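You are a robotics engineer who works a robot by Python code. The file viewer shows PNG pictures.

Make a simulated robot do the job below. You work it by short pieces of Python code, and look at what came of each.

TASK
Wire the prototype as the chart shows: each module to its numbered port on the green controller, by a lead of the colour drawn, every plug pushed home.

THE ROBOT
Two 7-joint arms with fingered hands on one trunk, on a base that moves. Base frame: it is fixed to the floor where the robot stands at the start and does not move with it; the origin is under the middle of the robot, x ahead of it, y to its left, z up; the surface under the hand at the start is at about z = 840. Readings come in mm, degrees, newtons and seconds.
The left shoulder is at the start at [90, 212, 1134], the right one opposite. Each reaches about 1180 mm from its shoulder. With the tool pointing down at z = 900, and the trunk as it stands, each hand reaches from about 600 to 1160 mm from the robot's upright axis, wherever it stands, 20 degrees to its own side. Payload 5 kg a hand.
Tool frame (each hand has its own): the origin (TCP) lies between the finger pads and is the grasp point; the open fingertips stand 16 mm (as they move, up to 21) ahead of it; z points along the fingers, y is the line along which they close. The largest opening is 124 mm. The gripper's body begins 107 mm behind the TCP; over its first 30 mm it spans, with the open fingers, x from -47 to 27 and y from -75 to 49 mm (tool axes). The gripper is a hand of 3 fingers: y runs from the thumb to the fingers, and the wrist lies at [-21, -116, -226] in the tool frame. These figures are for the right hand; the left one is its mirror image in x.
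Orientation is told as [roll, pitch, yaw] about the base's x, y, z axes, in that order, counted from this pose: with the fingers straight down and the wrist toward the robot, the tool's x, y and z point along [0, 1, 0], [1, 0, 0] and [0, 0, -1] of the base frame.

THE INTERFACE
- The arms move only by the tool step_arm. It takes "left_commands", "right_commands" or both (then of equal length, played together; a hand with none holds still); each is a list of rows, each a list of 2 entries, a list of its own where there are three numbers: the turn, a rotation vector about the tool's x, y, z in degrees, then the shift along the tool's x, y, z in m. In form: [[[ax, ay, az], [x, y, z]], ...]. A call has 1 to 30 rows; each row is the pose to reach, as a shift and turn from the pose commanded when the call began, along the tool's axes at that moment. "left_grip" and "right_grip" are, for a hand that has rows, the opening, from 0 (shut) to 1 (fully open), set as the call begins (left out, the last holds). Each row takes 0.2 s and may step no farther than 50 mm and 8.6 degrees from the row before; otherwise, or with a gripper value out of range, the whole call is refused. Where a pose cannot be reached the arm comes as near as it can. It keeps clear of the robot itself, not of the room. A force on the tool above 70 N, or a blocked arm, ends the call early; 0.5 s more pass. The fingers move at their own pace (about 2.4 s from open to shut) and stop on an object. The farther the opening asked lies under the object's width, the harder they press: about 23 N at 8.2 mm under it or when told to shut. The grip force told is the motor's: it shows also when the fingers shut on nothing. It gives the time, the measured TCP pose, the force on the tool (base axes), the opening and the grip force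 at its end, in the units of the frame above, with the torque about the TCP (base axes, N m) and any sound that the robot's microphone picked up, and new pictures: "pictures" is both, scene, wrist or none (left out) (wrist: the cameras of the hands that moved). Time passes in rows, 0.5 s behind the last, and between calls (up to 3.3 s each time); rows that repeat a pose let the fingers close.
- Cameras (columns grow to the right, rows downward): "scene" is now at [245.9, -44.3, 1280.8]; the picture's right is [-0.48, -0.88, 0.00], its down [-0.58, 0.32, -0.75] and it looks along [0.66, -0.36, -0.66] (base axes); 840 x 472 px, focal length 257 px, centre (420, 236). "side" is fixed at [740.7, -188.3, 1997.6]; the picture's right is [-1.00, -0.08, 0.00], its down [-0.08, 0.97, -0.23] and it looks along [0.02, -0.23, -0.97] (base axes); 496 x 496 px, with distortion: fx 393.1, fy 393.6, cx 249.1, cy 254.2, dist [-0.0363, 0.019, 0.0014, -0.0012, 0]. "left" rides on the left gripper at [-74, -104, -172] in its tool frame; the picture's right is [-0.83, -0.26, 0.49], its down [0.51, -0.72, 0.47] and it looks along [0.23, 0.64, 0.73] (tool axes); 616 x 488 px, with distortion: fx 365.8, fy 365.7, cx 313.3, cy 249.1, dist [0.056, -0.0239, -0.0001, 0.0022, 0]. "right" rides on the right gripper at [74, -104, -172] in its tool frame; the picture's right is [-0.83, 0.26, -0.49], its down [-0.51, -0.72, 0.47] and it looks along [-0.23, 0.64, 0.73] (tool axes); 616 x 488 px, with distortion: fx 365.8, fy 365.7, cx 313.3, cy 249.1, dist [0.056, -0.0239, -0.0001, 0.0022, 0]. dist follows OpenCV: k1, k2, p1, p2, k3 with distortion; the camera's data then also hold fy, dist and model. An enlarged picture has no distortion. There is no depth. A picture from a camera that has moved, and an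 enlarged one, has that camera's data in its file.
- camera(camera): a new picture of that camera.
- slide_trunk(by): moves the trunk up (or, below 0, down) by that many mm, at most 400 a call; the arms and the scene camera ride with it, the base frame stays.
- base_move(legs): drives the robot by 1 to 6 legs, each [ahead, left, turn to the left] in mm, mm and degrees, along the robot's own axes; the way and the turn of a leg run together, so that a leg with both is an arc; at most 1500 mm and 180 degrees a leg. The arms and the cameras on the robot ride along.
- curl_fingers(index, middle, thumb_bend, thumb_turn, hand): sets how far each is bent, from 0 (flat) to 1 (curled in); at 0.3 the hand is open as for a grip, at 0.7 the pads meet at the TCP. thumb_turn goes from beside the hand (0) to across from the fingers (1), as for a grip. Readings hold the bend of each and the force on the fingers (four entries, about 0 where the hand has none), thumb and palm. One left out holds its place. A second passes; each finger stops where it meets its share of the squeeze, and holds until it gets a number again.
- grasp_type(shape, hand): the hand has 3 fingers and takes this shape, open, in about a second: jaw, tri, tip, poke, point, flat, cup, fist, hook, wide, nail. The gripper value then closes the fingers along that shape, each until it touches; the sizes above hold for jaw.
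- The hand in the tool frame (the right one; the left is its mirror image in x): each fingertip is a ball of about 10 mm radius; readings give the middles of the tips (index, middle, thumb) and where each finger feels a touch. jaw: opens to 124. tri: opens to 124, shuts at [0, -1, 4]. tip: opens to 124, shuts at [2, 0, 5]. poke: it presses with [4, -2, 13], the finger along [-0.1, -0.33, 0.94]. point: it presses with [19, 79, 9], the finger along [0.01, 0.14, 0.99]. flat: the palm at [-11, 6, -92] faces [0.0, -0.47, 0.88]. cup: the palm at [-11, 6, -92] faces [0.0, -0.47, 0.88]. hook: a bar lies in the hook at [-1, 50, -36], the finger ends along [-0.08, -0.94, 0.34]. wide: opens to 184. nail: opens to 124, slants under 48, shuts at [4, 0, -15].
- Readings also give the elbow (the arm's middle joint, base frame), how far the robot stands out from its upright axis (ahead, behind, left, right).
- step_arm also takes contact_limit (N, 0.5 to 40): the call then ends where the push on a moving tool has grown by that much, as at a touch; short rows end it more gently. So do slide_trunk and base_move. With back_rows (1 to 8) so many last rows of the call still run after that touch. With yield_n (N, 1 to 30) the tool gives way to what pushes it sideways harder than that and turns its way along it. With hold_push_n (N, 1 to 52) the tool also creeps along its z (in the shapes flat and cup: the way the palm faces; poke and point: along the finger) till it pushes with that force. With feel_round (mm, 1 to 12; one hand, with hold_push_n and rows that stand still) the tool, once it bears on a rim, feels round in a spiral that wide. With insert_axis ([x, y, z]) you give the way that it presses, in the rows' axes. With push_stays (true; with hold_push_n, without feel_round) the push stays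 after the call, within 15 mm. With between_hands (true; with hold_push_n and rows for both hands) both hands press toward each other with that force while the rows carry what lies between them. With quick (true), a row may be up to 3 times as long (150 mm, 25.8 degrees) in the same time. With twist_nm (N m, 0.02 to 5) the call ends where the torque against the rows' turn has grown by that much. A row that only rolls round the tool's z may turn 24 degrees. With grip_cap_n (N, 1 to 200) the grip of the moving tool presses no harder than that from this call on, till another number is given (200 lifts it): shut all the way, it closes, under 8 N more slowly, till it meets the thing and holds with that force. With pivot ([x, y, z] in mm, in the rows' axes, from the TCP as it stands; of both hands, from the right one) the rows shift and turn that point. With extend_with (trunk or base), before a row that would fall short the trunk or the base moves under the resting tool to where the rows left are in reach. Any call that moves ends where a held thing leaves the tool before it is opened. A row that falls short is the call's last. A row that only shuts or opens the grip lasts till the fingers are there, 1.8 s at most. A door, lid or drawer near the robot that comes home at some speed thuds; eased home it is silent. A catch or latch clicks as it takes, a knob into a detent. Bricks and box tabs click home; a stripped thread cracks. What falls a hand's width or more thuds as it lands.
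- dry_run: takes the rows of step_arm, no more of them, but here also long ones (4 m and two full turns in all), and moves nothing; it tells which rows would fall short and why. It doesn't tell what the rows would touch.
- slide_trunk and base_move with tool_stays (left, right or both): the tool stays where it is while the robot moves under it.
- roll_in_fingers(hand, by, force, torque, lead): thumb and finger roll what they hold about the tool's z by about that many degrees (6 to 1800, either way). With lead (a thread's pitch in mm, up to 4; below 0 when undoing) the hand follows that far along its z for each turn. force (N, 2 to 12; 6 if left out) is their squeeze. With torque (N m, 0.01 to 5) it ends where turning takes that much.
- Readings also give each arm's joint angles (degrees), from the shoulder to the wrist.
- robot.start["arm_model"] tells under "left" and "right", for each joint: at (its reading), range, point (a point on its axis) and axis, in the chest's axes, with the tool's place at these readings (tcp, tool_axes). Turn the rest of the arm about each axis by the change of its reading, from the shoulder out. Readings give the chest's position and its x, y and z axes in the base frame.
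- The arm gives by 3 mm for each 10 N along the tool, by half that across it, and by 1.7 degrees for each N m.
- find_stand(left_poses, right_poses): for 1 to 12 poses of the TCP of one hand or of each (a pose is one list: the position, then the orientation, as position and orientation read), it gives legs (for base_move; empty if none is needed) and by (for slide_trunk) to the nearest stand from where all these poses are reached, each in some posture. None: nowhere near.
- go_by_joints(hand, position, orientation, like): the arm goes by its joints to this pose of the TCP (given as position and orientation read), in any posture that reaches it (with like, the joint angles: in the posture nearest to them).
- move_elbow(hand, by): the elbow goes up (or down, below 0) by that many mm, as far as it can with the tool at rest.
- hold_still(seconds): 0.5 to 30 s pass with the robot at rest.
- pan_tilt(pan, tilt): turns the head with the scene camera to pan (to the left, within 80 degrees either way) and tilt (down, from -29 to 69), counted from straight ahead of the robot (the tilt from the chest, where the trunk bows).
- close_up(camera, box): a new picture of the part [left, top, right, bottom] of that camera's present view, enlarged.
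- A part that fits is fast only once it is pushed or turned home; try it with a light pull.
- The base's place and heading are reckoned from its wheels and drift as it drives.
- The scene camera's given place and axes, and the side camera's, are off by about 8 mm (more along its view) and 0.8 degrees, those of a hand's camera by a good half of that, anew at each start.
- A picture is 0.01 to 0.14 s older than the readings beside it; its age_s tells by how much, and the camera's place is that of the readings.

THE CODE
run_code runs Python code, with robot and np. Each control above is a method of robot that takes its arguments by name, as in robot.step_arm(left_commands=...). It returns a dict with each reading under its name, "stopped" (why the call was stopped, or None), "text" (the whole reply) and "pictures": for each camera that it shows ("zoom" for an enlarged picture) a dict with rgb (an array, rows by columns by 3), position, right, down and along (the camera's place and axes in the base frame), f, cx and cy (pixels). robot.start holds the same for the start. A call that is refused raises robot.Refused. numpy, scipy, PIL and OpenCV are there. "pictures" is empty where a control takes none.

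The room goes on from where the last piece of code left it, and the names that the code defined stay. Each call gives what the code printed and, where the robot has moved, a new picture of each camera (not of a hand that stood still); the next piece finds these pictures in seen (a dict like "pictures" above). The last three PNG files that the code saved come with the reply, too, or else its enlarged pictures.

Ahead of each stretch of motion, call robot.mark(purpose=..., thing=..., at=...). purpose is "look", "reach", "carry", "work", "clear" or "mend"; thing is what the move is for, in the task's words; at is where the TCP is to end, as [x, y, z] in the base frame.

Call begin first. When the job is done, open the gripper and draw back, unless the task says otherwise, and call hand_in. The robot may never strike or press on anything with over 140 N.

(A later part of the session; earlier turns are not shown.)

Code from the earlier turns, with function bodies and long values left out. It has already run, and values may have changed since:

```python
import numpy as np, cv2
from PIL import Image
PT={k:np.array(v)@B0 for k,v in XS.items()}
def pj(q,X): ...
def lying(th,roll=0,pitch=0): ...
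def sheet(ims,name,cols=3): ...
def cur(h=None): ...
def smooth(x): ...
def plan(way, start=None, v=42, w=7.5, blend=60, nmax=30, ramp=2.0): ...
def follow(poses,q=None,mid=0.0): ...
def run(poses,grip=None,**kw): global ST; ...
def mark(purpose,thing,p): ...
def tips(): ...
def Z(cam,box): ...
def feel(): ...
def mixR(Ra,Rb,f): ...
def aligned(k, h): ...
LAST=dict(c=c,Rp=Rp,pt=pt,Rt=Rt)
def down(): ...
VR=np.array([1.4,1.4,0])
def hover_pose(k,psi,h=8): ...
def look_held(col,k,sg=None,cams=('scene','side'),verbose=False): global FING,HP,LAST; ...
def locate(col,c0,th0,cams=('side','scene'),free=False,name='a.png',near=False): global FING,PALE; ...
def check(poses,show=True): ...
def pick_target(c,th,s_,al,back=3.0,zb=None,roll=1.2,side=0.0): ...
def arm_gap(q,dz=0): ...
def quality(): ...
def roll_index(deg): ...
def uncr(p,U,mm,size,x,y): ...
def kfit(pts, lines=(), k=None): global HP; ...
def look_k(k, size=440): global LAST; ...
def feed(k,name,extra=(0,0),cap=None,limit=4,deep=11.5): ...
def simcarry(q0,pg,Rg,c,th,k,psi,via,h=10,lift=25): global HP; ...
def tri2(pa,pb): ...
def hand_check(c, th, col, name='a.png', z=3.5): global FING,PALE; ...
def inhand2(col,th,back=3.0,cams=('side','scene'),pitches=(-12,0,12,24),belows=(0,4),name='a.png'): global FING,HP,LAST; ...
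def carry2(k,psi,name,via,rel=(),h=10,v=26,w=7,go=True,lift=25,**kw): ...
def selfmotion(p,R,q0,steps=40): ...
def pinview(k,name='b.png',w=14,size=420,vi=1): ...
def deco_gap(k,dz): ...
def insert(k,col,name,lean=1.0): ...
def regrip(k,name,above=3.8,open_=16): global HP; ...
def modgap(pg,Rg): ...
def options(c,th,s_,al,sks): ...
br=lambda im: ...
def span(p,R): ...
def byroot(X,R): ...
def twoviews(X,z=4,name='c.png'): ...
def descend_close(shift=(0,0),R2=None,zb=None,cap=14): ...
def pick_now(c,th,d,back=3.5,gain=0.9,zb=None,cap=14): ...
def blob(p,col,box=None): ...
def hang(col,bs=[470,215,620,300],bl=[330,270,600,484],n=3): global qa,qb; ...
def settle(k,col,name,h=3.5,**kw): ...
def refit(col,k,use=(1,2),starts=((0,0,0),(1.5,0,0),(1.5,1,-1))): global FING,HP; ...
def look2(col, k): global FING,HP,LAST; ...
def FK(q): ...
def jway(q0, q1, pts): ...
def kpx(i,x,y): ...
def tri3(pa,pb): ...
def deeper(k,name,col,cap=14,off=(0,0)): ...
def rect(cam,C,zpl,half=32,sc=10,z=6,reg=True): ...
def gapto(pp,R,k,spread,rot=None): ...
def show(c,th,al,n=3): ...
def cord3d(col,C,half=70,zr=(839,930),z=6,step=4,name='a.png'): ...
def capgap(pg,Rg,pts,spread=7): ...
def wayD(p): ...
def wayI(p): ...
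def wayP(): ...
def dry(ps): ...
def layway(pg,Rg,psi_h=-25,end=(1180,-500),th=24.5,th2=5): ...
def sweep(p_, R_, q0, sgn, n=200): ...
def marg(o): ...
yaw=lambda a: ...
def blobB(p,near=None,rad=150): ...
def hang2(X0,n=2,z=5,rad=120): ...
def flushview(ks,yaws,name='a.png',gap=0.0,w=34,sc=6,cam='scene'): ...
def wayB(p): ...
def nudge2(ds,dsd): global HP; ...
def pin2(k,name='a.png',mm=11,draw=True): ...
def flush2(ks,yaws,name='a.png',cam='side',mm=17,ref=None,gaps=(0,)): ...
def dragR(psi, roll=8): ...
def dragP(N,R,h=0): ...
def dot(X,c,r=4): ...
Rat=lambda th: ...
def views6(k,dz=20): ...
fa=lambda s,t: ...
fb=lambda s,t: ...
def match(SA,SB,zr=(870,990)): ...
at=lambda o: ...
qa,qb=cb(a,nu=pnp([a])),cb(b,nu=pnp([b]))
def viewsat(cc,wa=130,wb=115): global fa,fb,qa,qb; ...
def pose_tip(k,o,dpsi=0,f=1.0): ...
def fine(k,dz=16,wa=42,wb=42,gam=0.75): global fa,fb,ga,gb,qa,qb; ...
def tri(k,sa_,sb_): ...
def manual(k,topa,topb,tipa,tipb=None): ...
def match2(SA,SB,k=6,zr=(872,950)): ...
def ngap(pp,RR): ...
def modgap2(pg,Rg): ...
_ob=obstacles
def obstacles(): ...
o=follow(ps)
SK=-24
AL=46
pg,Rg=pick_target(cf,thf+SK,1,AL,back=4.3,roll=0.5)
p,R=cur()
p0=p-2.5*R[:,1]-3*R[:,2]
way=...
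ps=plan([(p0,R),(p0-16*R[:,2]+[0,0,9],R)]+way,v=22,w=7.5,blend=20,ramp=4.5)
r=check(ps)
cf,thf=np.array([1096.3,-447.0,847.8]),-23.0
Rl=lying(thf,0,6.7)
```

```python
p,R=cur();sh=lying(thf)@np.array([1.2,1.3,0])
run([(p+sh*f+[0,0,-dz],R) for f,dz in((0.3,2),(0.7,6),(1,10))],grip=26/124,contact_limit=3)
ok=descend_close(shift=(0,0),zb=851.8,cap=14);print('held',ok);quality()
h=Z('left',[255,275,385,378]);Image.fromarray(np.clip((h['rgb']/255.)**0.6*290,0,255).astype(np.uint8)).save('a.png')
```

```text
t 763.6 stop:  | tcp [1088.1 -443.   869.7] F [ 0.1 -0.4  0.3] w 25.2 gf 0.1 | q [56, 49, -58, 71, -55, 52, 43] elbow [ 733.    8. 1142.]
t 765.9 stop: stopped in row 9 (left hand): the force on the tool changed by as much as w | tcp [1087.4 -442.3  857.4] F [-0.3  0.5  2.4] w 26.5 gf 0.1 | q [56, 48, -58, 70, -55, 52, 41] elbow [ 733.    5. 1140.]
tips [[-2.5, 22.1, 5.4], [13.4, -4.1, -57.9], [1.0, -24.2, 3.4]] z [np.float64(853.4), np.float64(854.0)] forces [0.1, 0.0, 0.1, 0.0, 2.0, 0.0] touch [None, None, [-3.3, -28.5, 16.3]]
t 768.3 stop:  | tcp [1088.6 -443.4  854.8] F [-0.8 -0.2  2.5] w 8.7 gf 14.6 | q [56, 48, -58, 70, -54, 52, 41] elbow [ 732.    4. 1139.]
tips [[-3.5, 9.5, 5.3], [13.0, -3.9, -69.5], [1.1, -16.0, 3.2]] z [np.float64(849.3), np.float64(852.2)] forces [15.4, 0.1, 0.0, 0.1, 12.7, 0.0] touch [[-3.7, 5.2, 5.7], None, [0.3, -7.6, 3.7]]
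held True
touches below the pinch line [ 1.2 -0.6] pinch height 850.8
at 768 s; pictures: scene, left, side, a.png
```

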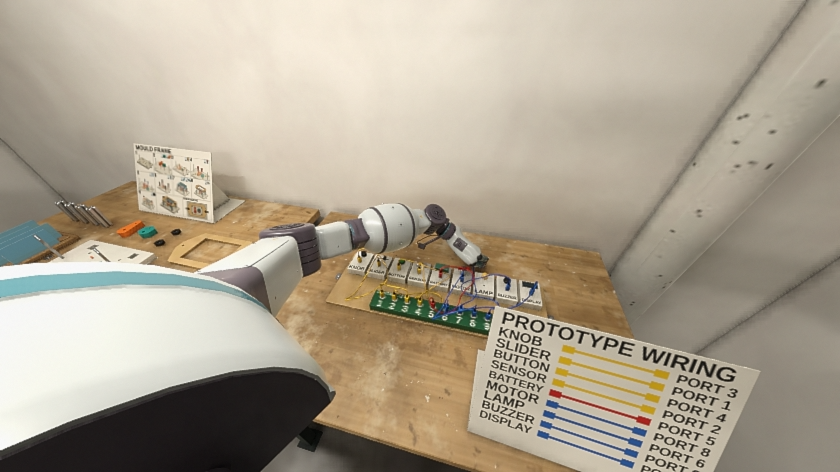

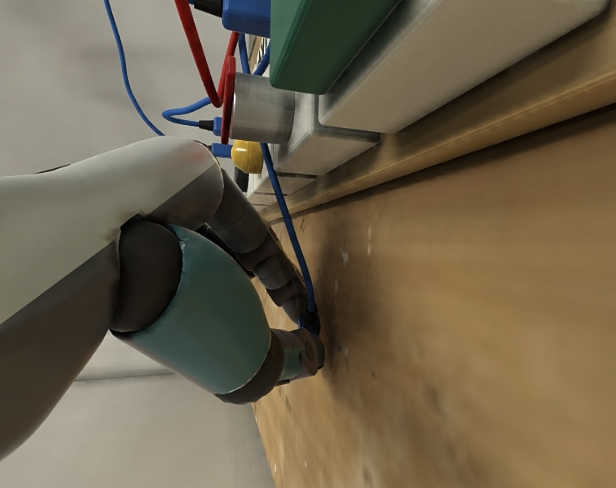

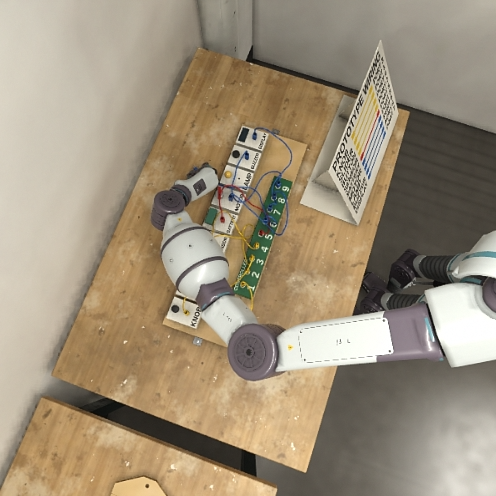

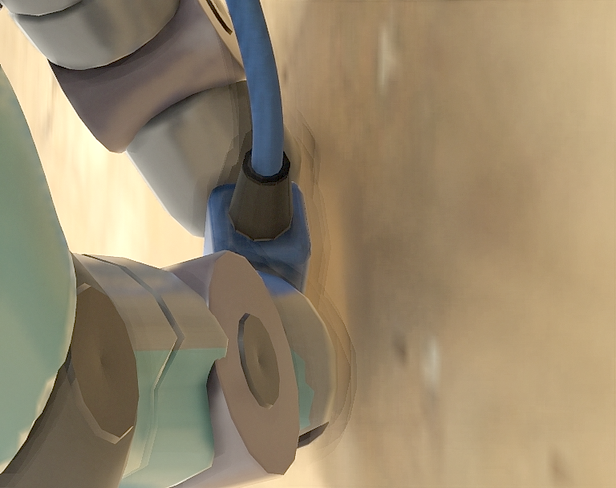

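```python
k='lamp';PB=cord3d('B',PT[k]+[0,0,20],half=75,zr=(868,945));print((PB-PT[k]).round(0).astype(int).tolist())
viewsat(PT[k]+[0,10,15],130,115)
p,R=cur();T=tips();n=T[0]-T[2];n/=np.linalg.norm(n);a_=R.T@lying(thf+SK+6,0,10)[:,0];a_-=n*(a_@n);a_/=np.linalg.norm(a_)
Rp=np.stack([a_,n,np.cross(a_,n)],1);dn=R.T@np.array([0,0,-1.]);e=Rp[:,2]*np.sign(Rp[:,2]@dn)
HP=((T[0]+T[2])/2+5*a_+2.5*e+2.0*n,Rp);print(HP[0].round(1),HP[1].round(2),np.degrees(np.arctan2(a_[0],a_[2])))
```

```text
[[2, -71, 46], [0, -67, 53], [-2, -71, 39], [-7, -58, 65], [7, -72, 28], [2, -59, 56], [-4, -75, 26], [3, -53, 57], [-3, -51, 64], [4, -47, 57], [5, -42, 56], [7, -37, 55], [8, -33, 53], [9, -28, 51], [9, -24, 49], [10, -20, 47], [11, -15, 44], [11, -11, 42], [11, -7, 39], [10, -3, 36], [10, 1, 33], [-73, -26, 27], [10, 5, 30], [-70, -22, 25], [10, 10, 27], [-68, -18, 23], [10, 14, 24], [-66, -14, 22], [-65, -9, 20], [10, 18, 21], [-64, -4, 19], [10, 23, 18], [-62, 1, 17], [10, 27, 15], [3, 43, 54], [50, 40, 4], [-62, 6, 16], [45, 40, 4], [-61, 11, 15], [24, 43, 13], [-9, 34, 20], [-13, 42, 40], [19, 42, 14], [14, 41, 15], [5, 42, 23], [-15, 35, 22], [-18, 42, 41], [-20, 35, 26], [-23, 42, 46], [4, 33, 2], [0, 42, 25], [-24, 32, 21], [-26, 36, 33], [-29, 43, 50], [-29, 31, 24], [-34, 44, 56], [-61, 15, 14], [-64, 26, 41], [-65, 29, 47], [-34, 28, 19], [-40, 45, 62], [-39, 27, 21], [-44, 27, 23], [-45, 15, -6], [-48, 24, 18], [8, 42, 8], [-51, 19, 2], [-53, 25, 17], [-60, 20, 12], [-61, 25, 25], [6, 46, 7], [-62, 27, 16], [-58, 29, 10], [-66, 29, 15], [-67, 31, 22], [4, 51, 6], [-71, 31, 15], [-72, 37, 30], [-56, 29, -3], [-57, 34, 10], [6, 54, -1], [-3, 73, 50], [0, 56, 5], [-8, 74, 54], [-75, 34, 14], [-56, 39, 9], [-6, 58, 9], [-11, 69, 38], [-13, 75, 54], [4, 69, 22], [1, 74, 39], [3, 59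, -1], [-2, 69, 27], [-5, 75, 43], [-54, 44, 8], [-61, 66, 67], [-11, 61, 12], [-15, 70, 37], [6, 70, 12], [-17, 64, 15], [-20, 72, 39], [-52, 49, 7], [-59, 68, 61], [-6, 64, 3], [-10, 72, 27], [-22, 67, 18], [-25, 73, 37], [-51, 54, 6], [-57, 71, 53], [-10, 67, 3], [-12, 73, 19], [-27, 69, 19], [-29, 75, 34], [-15, 70, 3], [-31, 72, 19], [-46, 64, 8], [-49, 73, 32], [-20, 72, 3], [-41, 65, 1], [-43, 72, 20], [-25, 72, 4], [-32, 72, 6]]
[-0.9 -1.6 10. ] [[ 0.55 -0.18 -0.82]
 [ 0.03  0.98 -0.19]
 [ 0.84  0.08  0.54]] 33.085036788251436
at 768 s; pictures: d.png
```

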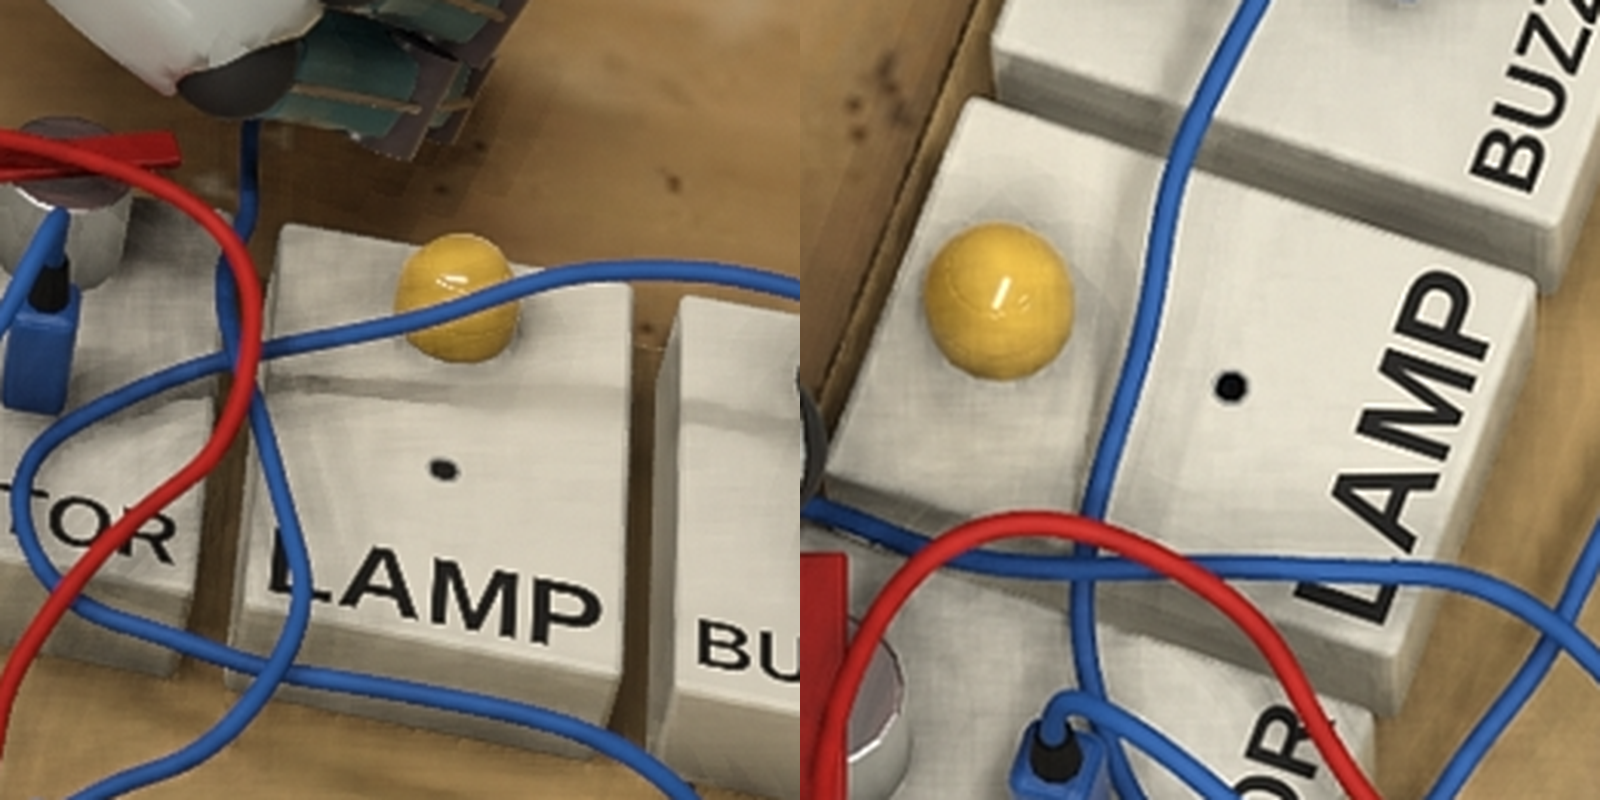

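```python
p,R=cur();pi,Ri=hover_pose('lamp',-92,16)
way=[(p+[2,-3,30],R),(np.array([1085,-470,945.]),mixR(R,Ri,0.18)),(np.array([1010,-480,1005.]),mixR(R,Ri,0.62)),(pi+[-14,-6,68],mixR(R,Ri,0.97)),(pi+[-13,0,25],Ri),(pi+[-5,0,0],Ri)]
ps=plan(way,v=20,w=6.5,blend=36,ramp=3);r=check(ps);o=follow(ps);print(min(arm_gap(a[4])[0] for a in o),[modgap2(*t)[0] for t in ps[::2]])
if 'every row is in reach' in r['text'] and len(ps)<=30:
    mark('carry','blue plug for the LAMP',pi-[0,0,12]);run(ps);feel()
    tip=look_held('B','lamp');viewsat(PT['lamp']+[0,10,35],130,115)
```

```text
23 rows; model ok True margin 24 arm clr(chart,table,wall) [289.  75. 145.] hand clr [254. -13. 146.] end q [ 75.  49. -81.  75. -56.  64. 144.] elbow [ 782.  -18. 1222.]
dry: every row is in reach
66 [('f9', 8), ('ix', 27), ('f8', 56), ('f5', 80), ('f5', 80), ('f4', 77), ('f4', 84), ('f4', 80), ('f5', 79), ('f5', 61), ('f1', 38), ('f1', 30)]
t 773.3 stop:  | tcp [ 956.9 -455.3  927.8] F [0.3 1.  0.1] w 6.6 gf 14.1 | q [75, 49, -80, 75, -56, 64, 144] elbow [ 780.  -14. 1217.]
tips [[-3.6, 11.6, 4.7], [13.5, -2.7, -71.2], [1.4, -14.3, 2.9]] z [np.float64(925.5), np.float64(925.0)] forces [13.2, 0.0, 0.1, 0.1, 13.1, 0.0] touch [[-2.4, 4.9, 4.4], None, [0.3, -7.1, 4.3]]
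Traceback (most recent call last):
  File "code377", line 6, in <module>
    tip=look_held('B','lamp');viewsat(PT['lamp']+[0,10,35],130,115)
  File "code50", line 22, in look_held
    pf=fullp('left');hz=Z('left',[245,265,395,384]);nl=pnp(sock_zooms(pf)+[hz],verbose)
                                                           ~~~~~~~~~~^^^^
  File "code37", line 4, in sock_zooms
    q=cb(pf);ks=[k for k in SK if k not in DONE];X=np.array([PT[k] for k in ks]);z=(X-q['position'])@q['along']
                            ^^
TypeError: 'int' object is not iterable
at 773 s; pictures: scene, left, side, 1847_zoom.png
```

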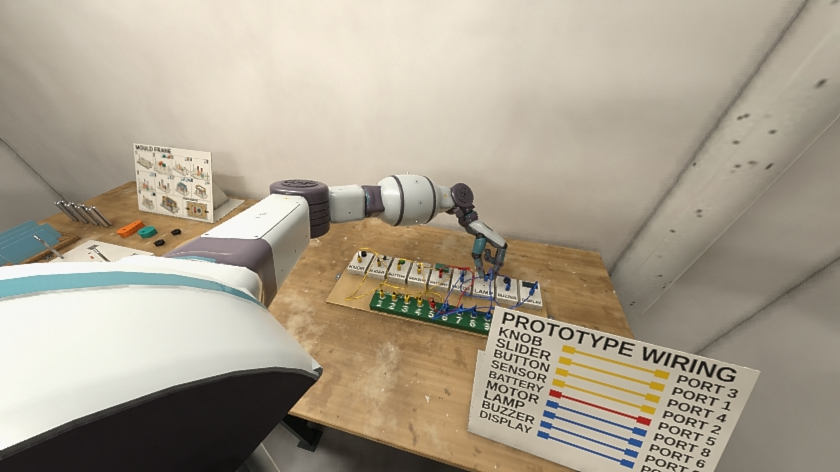

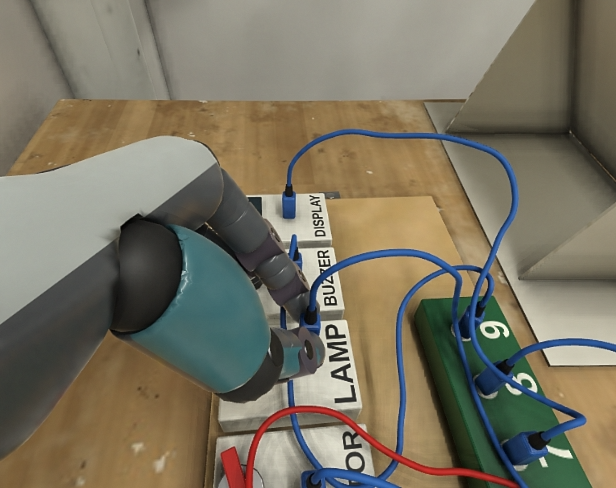

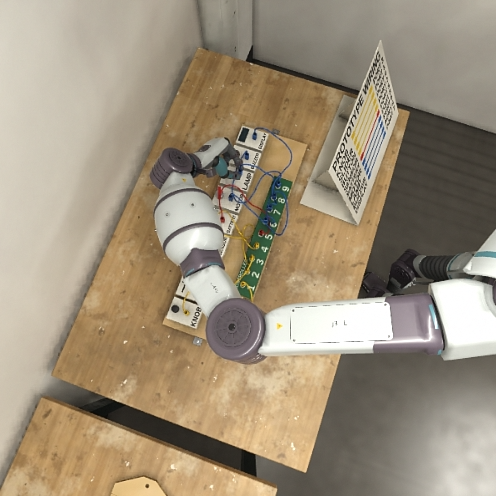

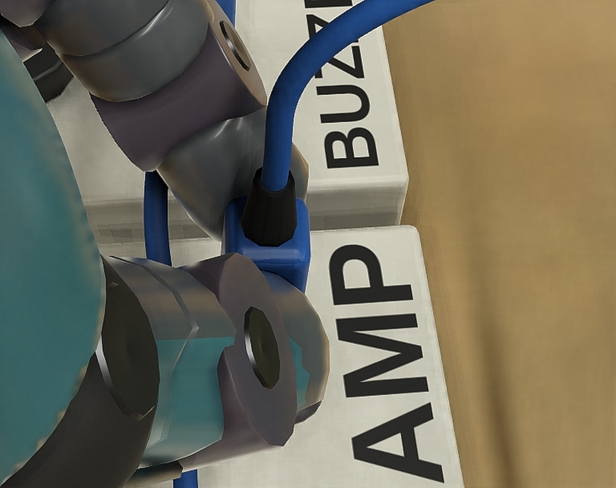

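```python
SK=['knob','slider','button','sensor','battery','motor','lamp','buzzer','display']+list(range(1,10))
tip=look_held('B','lamp');pinview('lamp');viewsat(PT['lamp']+[0,10,35],130,115)
```

```text
fit change [-0.9  1.  -0.6 -3.3  2.7 -5. ] | tip-socket [-3.99  3.15 18.31] | tilt u,v deg [2.8 4.8] | rel pinch [4.1 1.4 2.9] | vis-read [-0.   0.7  1. ]
px per mm 15.3
at 773 s; pictures: a.png, b.png, d.png
```

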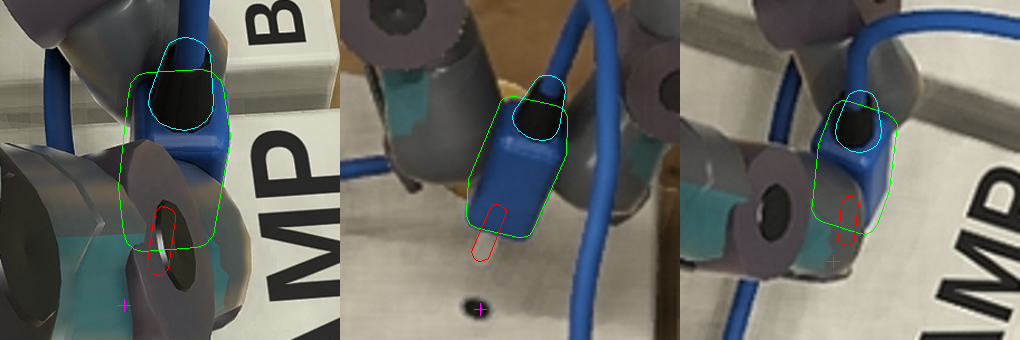

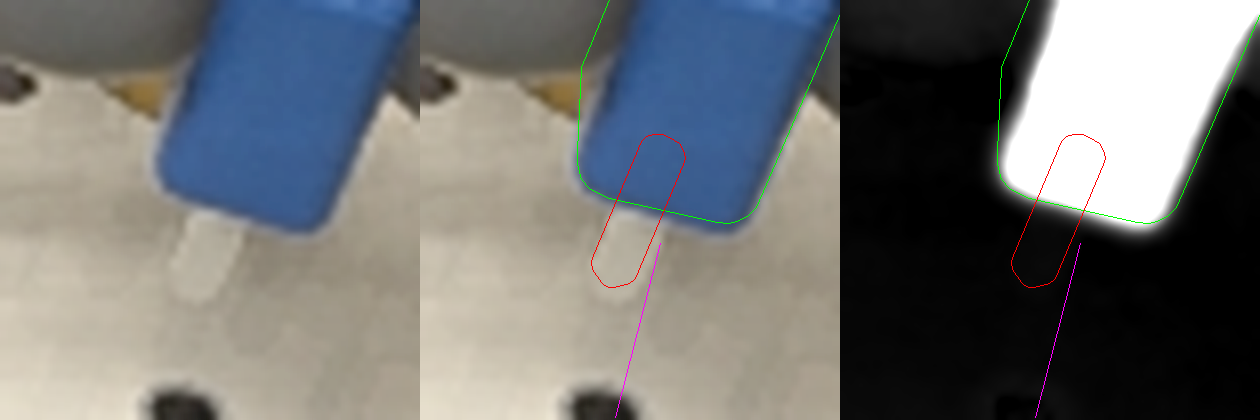

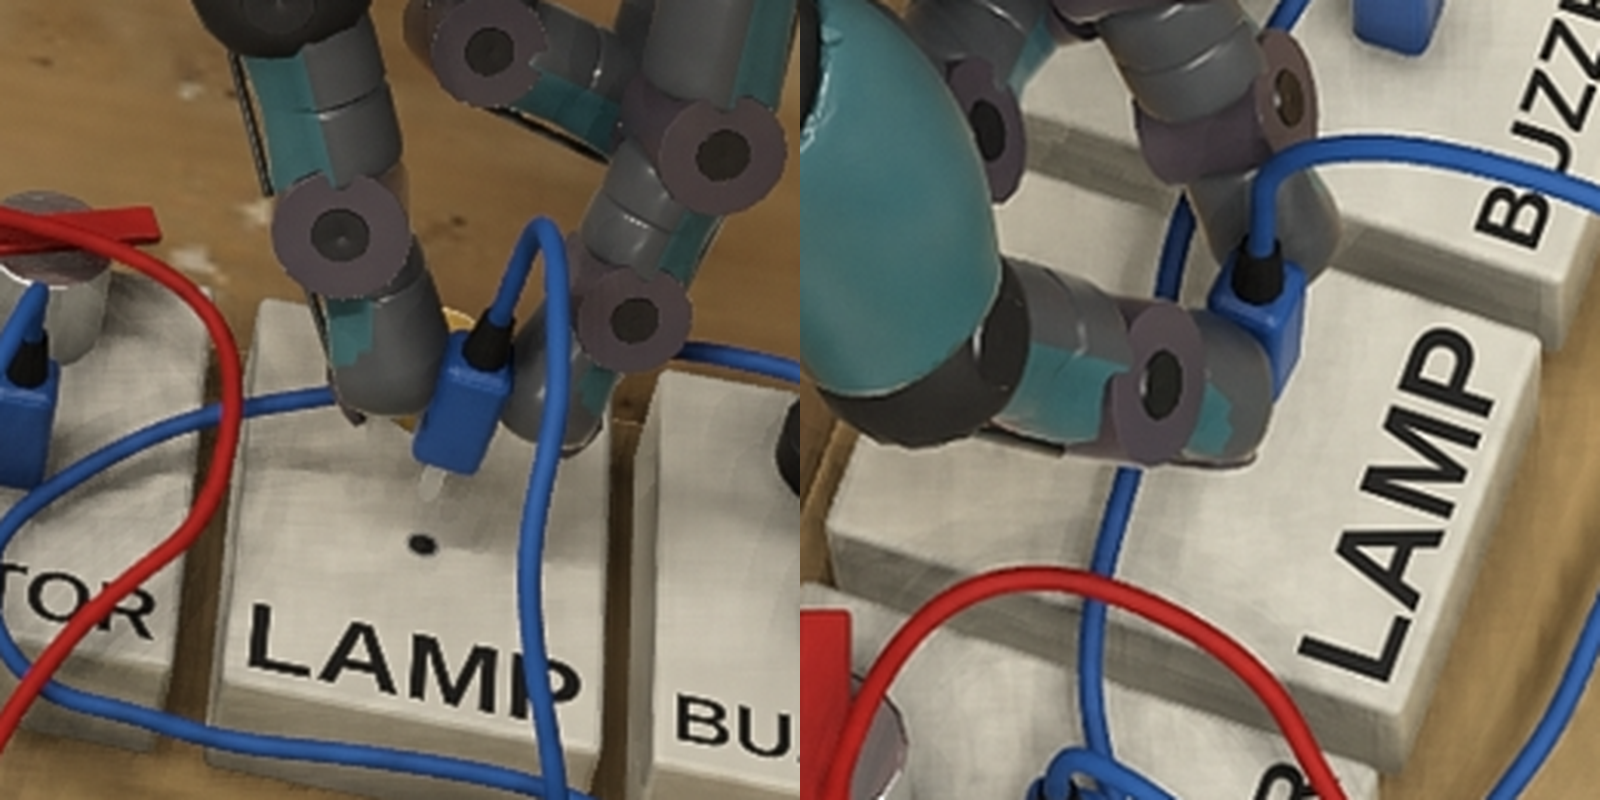

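```python
pa,Ra=aligned('lamp',5.5);mark('carry','blue plug for the LAMP',pa)
run(plan([(pa,Ra)],v=4,w=3),contact_limit=3);feel()
tip=look_held('B','lamp');pinview('lamp');fine('lamp',22,46,42)
```

```text
t 774.8 stop:  | tcp [ 962.  -458.   915.6] F [-0.4  0.1 -0.3] w 6.5 gf 14.0 | q [71, 47, -77, 70, -51, 66, 138] elbow [ 778.  -25. 1201.]
tips [[-3.6, 11.6, 4.7], [13.5, -2.7, -71.2], [1.4, -14.3, 2.9]] z [np.float64(914.5), np.float64(911.8)] forces [13.1, 0.1, 0.0, 0.1, 13.1, 0.1] touch [[-3.4, 5.0, 3.3], None, [-0.3, -7.1, 4.0]]
fit change [ -0.4   0.1  -0.7 -18.5   1.5   2.5] | tip-socket [ 0.33 -2.15  6.1 ] | tilt u,v deg [ 1.6 -2.1] | rel pinch [3.7 0.6 2.6] | vis-read [-0.5  2.   0.4]
px per mm 15.1
at 775 s; pictures: scene, left, side, b.png, raw.png, d.png
```

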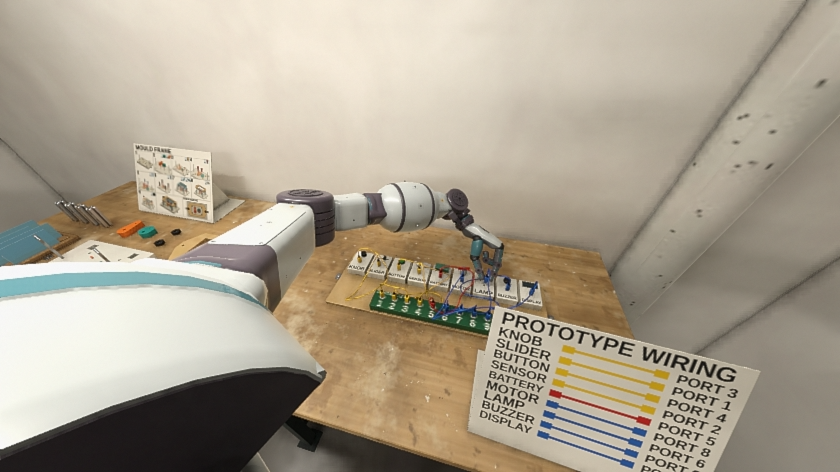

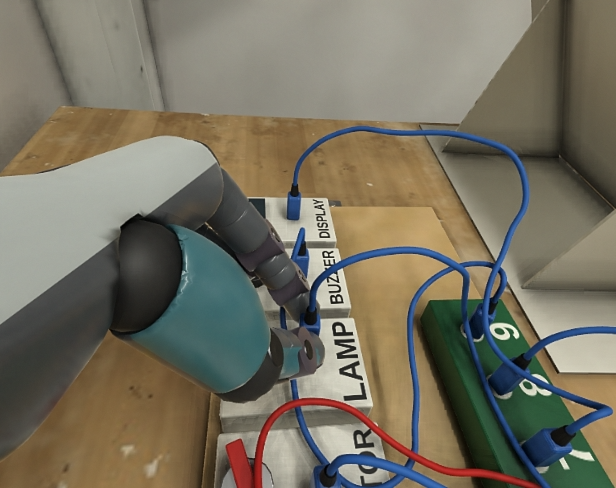

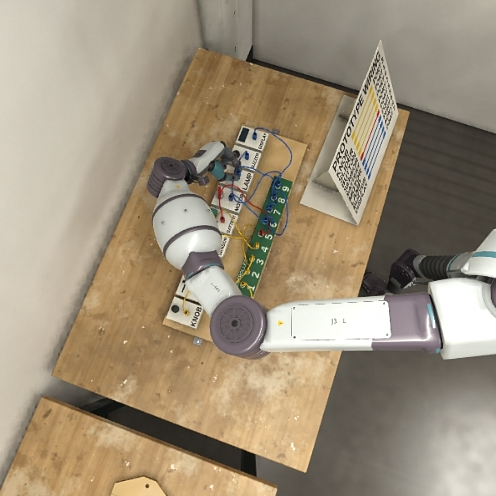

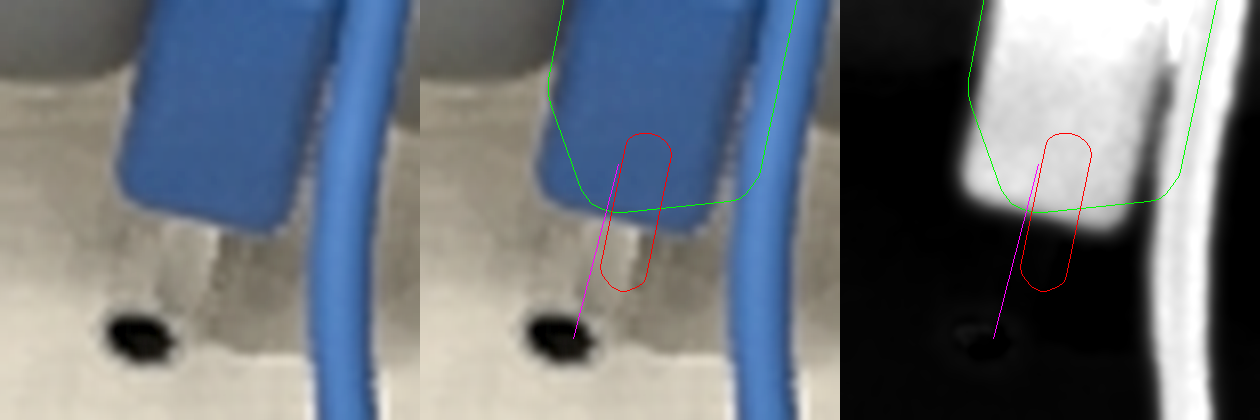

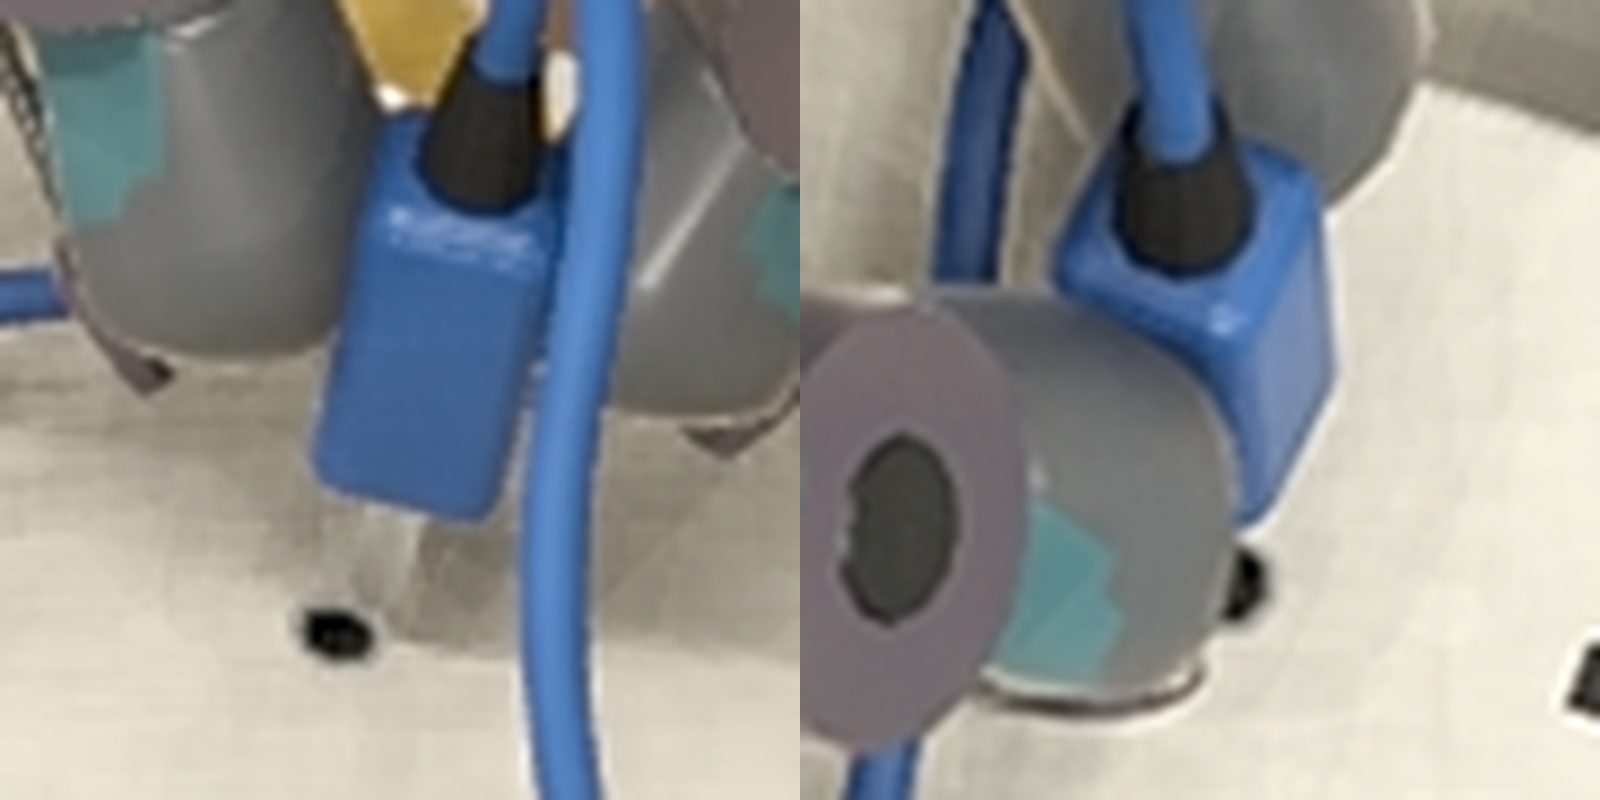

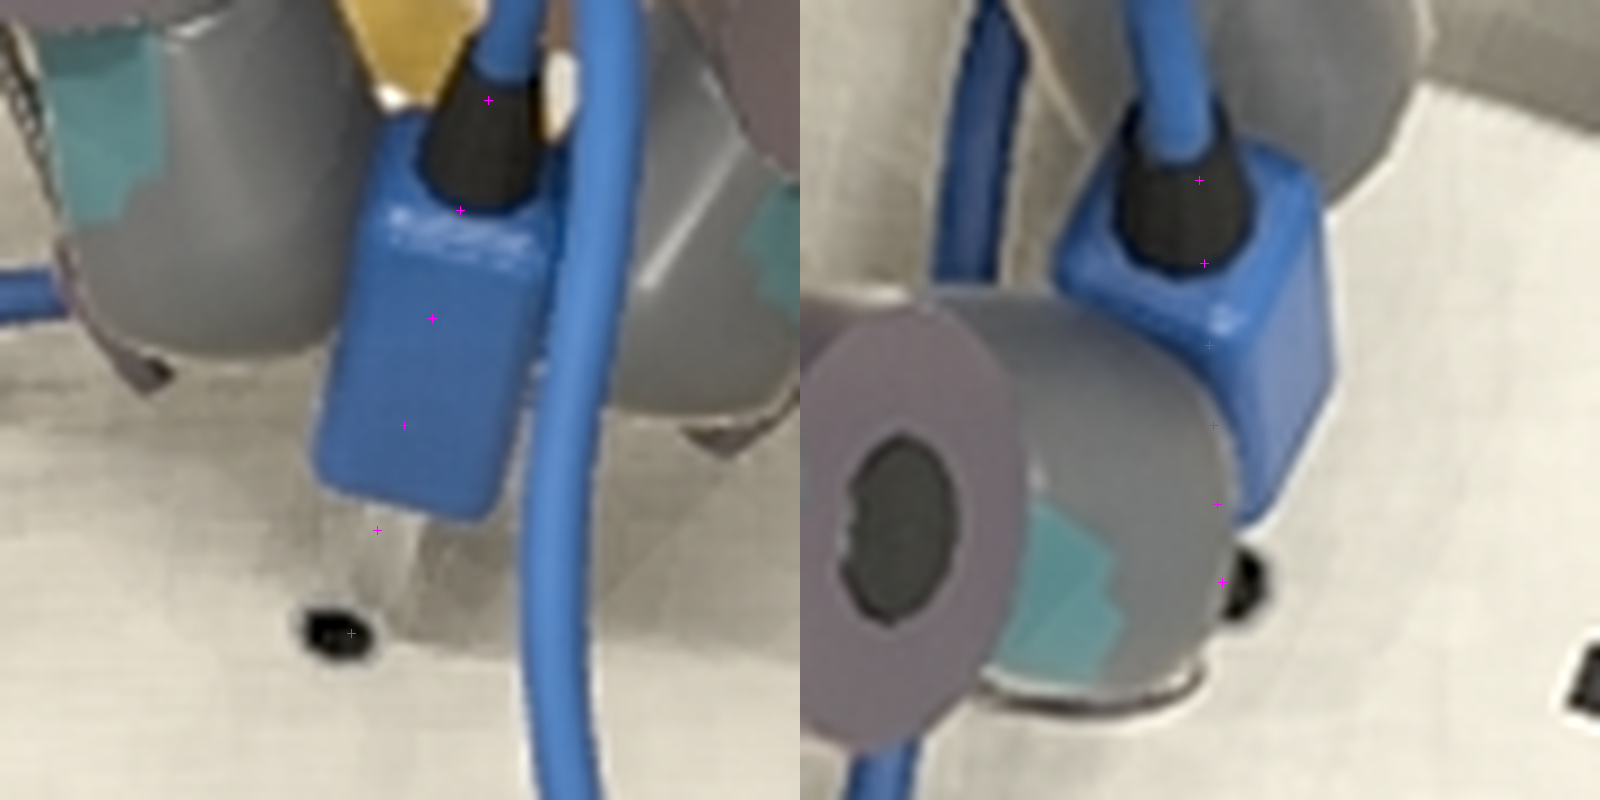

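```python
im=np.array(Image.open('raw.png').convert('RGB')).astype(float)[450:700,250:500];g_=im.mean(2);b_=im[...,2]-im[...,0]
mk=lambda x,lo,hi:Image.fromarray((np.clip((x-lo)/(hi-lo),0,1)*255).astype(np.uint8)).convert('RGB').resize((500,500),Image.BICUBIC)
sheet([mk(g_,135,195),mk(cv2.GaussianBlur(b_,(0,0),3),-32,-12)],'a.png',2)
oa,ob=np.array([-13,0.]),np.array([9,3.])
c,Rp=manual('lamp',np.array([479,161])-oa,np.array([1184,208])-ob,np.array([378,572])-oa)
```

```text
top [ 2.  -1.4 42.6] [ 1. -0.  0.  1.] tip [ 1.68 -1.64  2.85] tilt [-0.5 -0.4]
at 775 s; pictures: a.png
```

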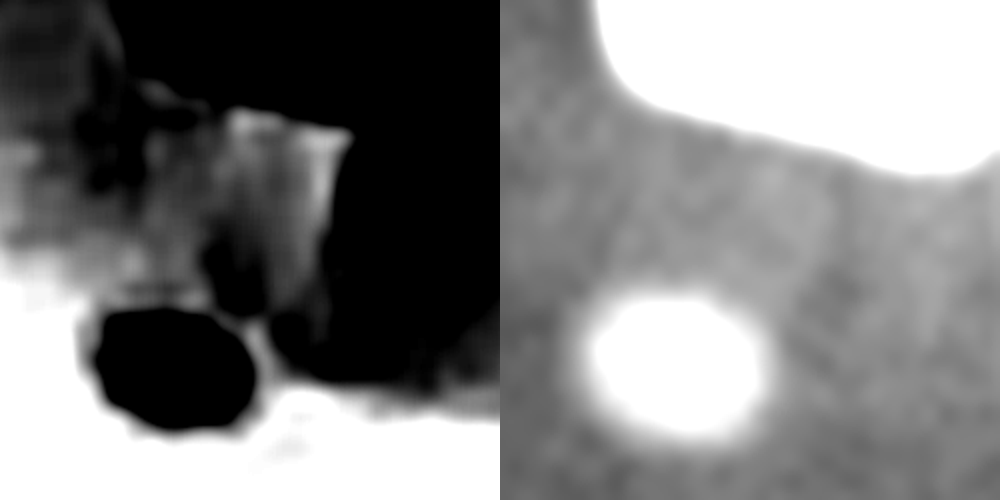

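```python
c,Rp=manual('lamp',np.array([479,161])-oa,np.array([1184,208])-ob,np.array([379,578])-oa)
p,R=cur();LAST['c'],LAST['Rp']=c+[0,0,0.6],Rp;LAST['pt']=p+VR;HP=(R.T@(c-p-VR),R.T@Rp)
feed('lamp','blue plug into the LAMP',limit=3,deep=7.5,cap=9);feel();fine('lamp',18,46,42)
```

```text
top [ 2.  -1.4 42.6] [ 1. -0.  0.  1.] tip [ 1.19 -1.73  2.86] tilt [-1.2 -0.5]
t 777.3 stop: stopped in row 10 (left hand): the force on the tool changed by as much as  | tcp [ 958.2 -456.2  908.3] F [ 0.5  0.4 -1.2] w 4.4 gf 8.7 | q [71, 48, -77, 71, -52, 65, 138] elbow [ 775.  -21. 1197.]
depth about 4.0
tips [[-3.6, 9.5, 5.1], [13.5, -2.7, -71.2], [2.0, -15.2, 3.1]] z [np.float64(906.7), np.float64(904.0)] forces [10.1, 0.0, 0.0, 0.0, 10.2, 0.1] touch [[-3.2, 3.9, 4.9], None, [0.9, -7.9, 4.9]]
at 777 s; pictures: scene, left, side, raw.png, d.png
```

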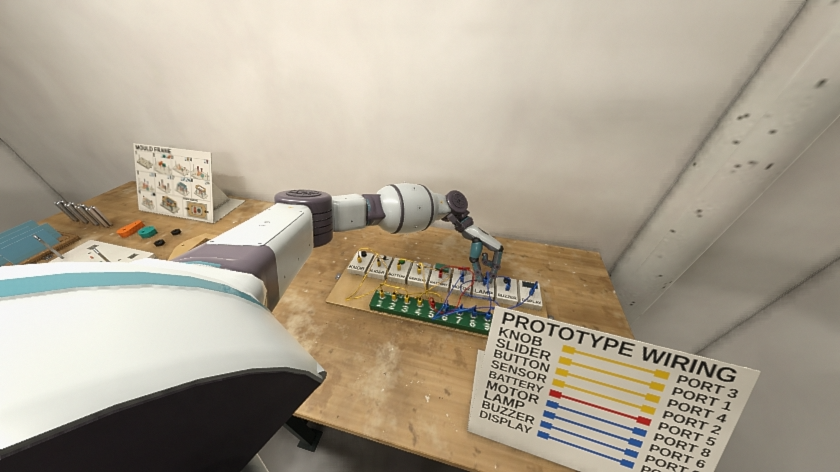

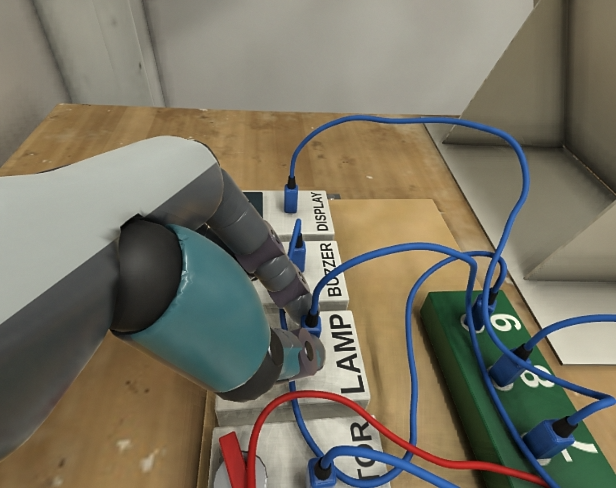

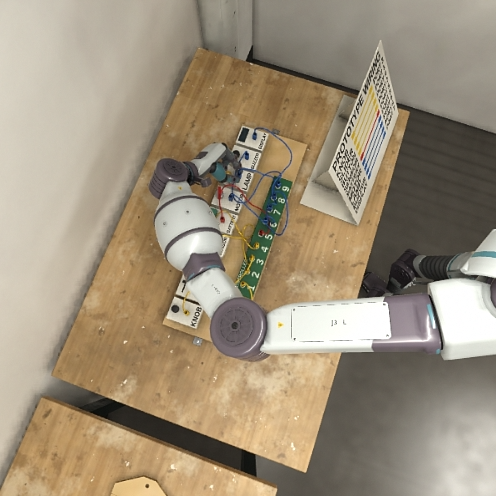

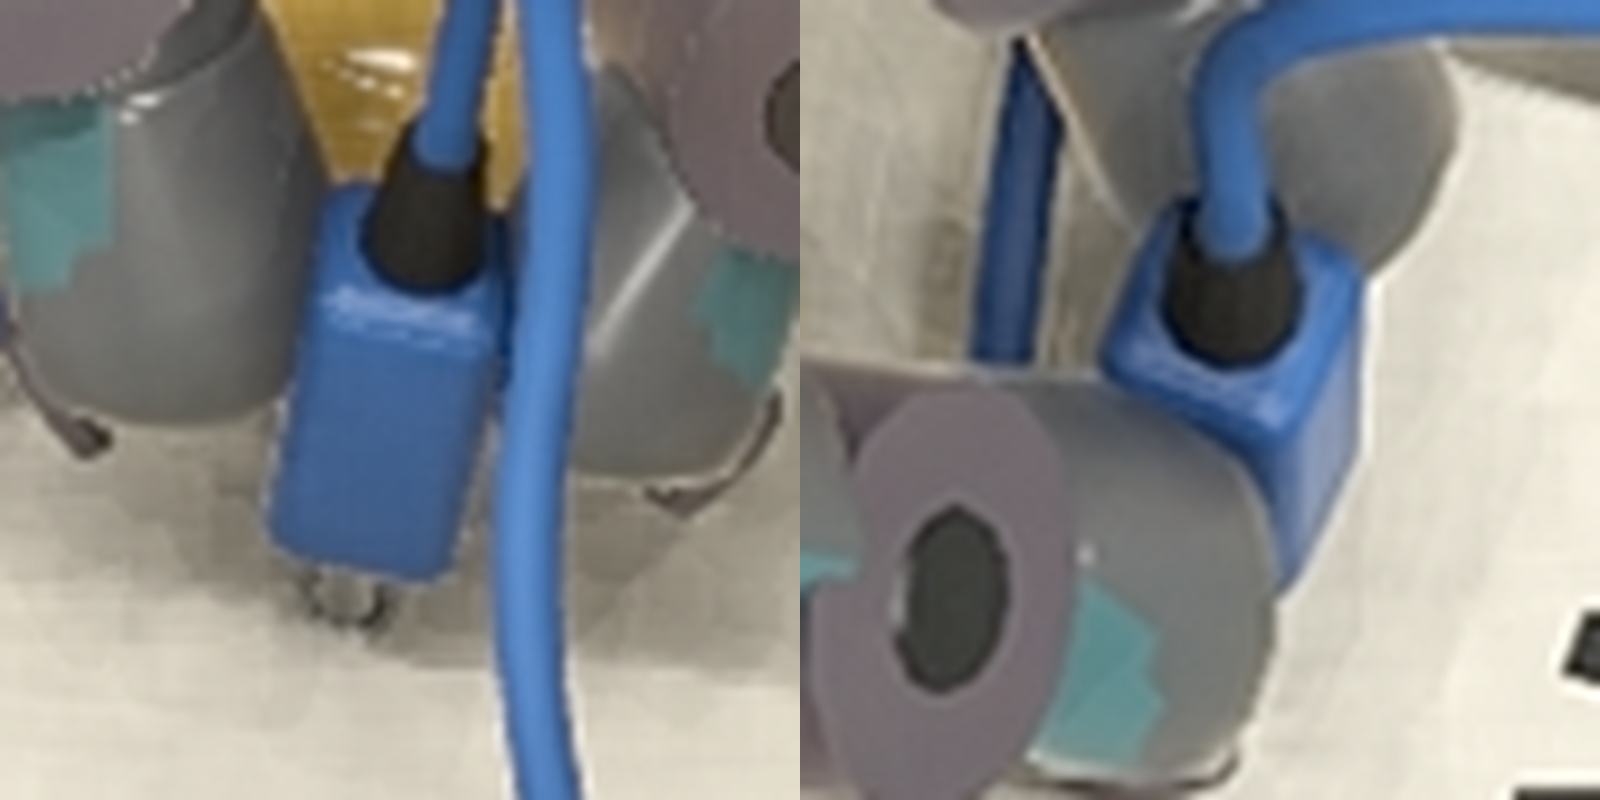

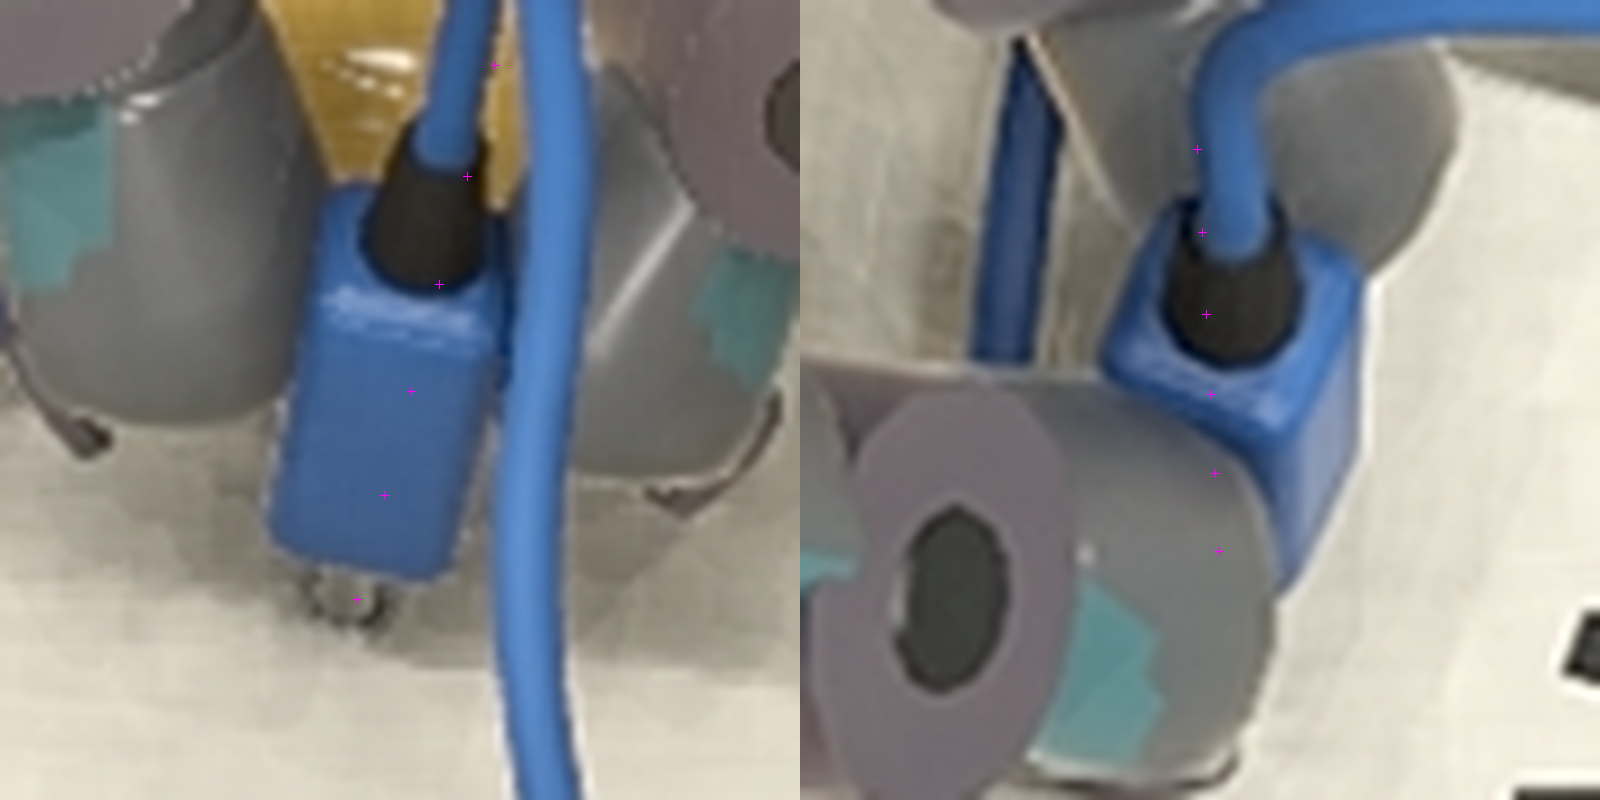

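```python
T_,res=tri('lamp',np.array([424,243.])-oa,np.array([1232,297.])-ob);print('top',T_,res,'depth',39.8-T_[2],'bulb gap',deco_gap('lamp',-9.5))
p,R=cur();o=np.array([-T_[0]*0.8-1.0,-T_[1]*0.8,0]);print(o)
mark('work','blue plug into the LAMP',p+o-[0,0,9]);run([(p+o*0.5,R)]+[(p+o,R)]*9,hold_push_n=17.5,insert_axis=down(),grip_cap_n=200);feel();print('pressed',(p-cur()[0]).round(1));fine('lamp',14,46,42)
```

```text
top [-1.34  0.87 35.16] [ 1. -0.  0.  1.] depth 4.640000000000001 bulb gap 9.2
[ 0.07 -0.7   0.  ]
t 779.5 stop:  | tcp [ 961.1 -456.3  898.4] F [ 1.  -0.1 17.1] w 3.3 gf 22.8 | q [70, 46, -77, 69, -51, 66, 137] elbow [ 776.  -28. 1192.]
    heard: snap
tips [[-2.7, 8.7, 4.3], [13.5, -2.7, -71.2], [1.2, -15.0, 3.8]] z [np.float64(896.9), np.float64(893.9)] forces [26.0, 0.0, 0.0, 0.1, 26.5, 0.0] touch [[-3.3, 3.6, 4.4], None, [-0.3, -7.6, 4.5]]
pressed [-2.8  0.   9.9]
at 779 s; pictures: scene, left, side, raw.png, d.png
```

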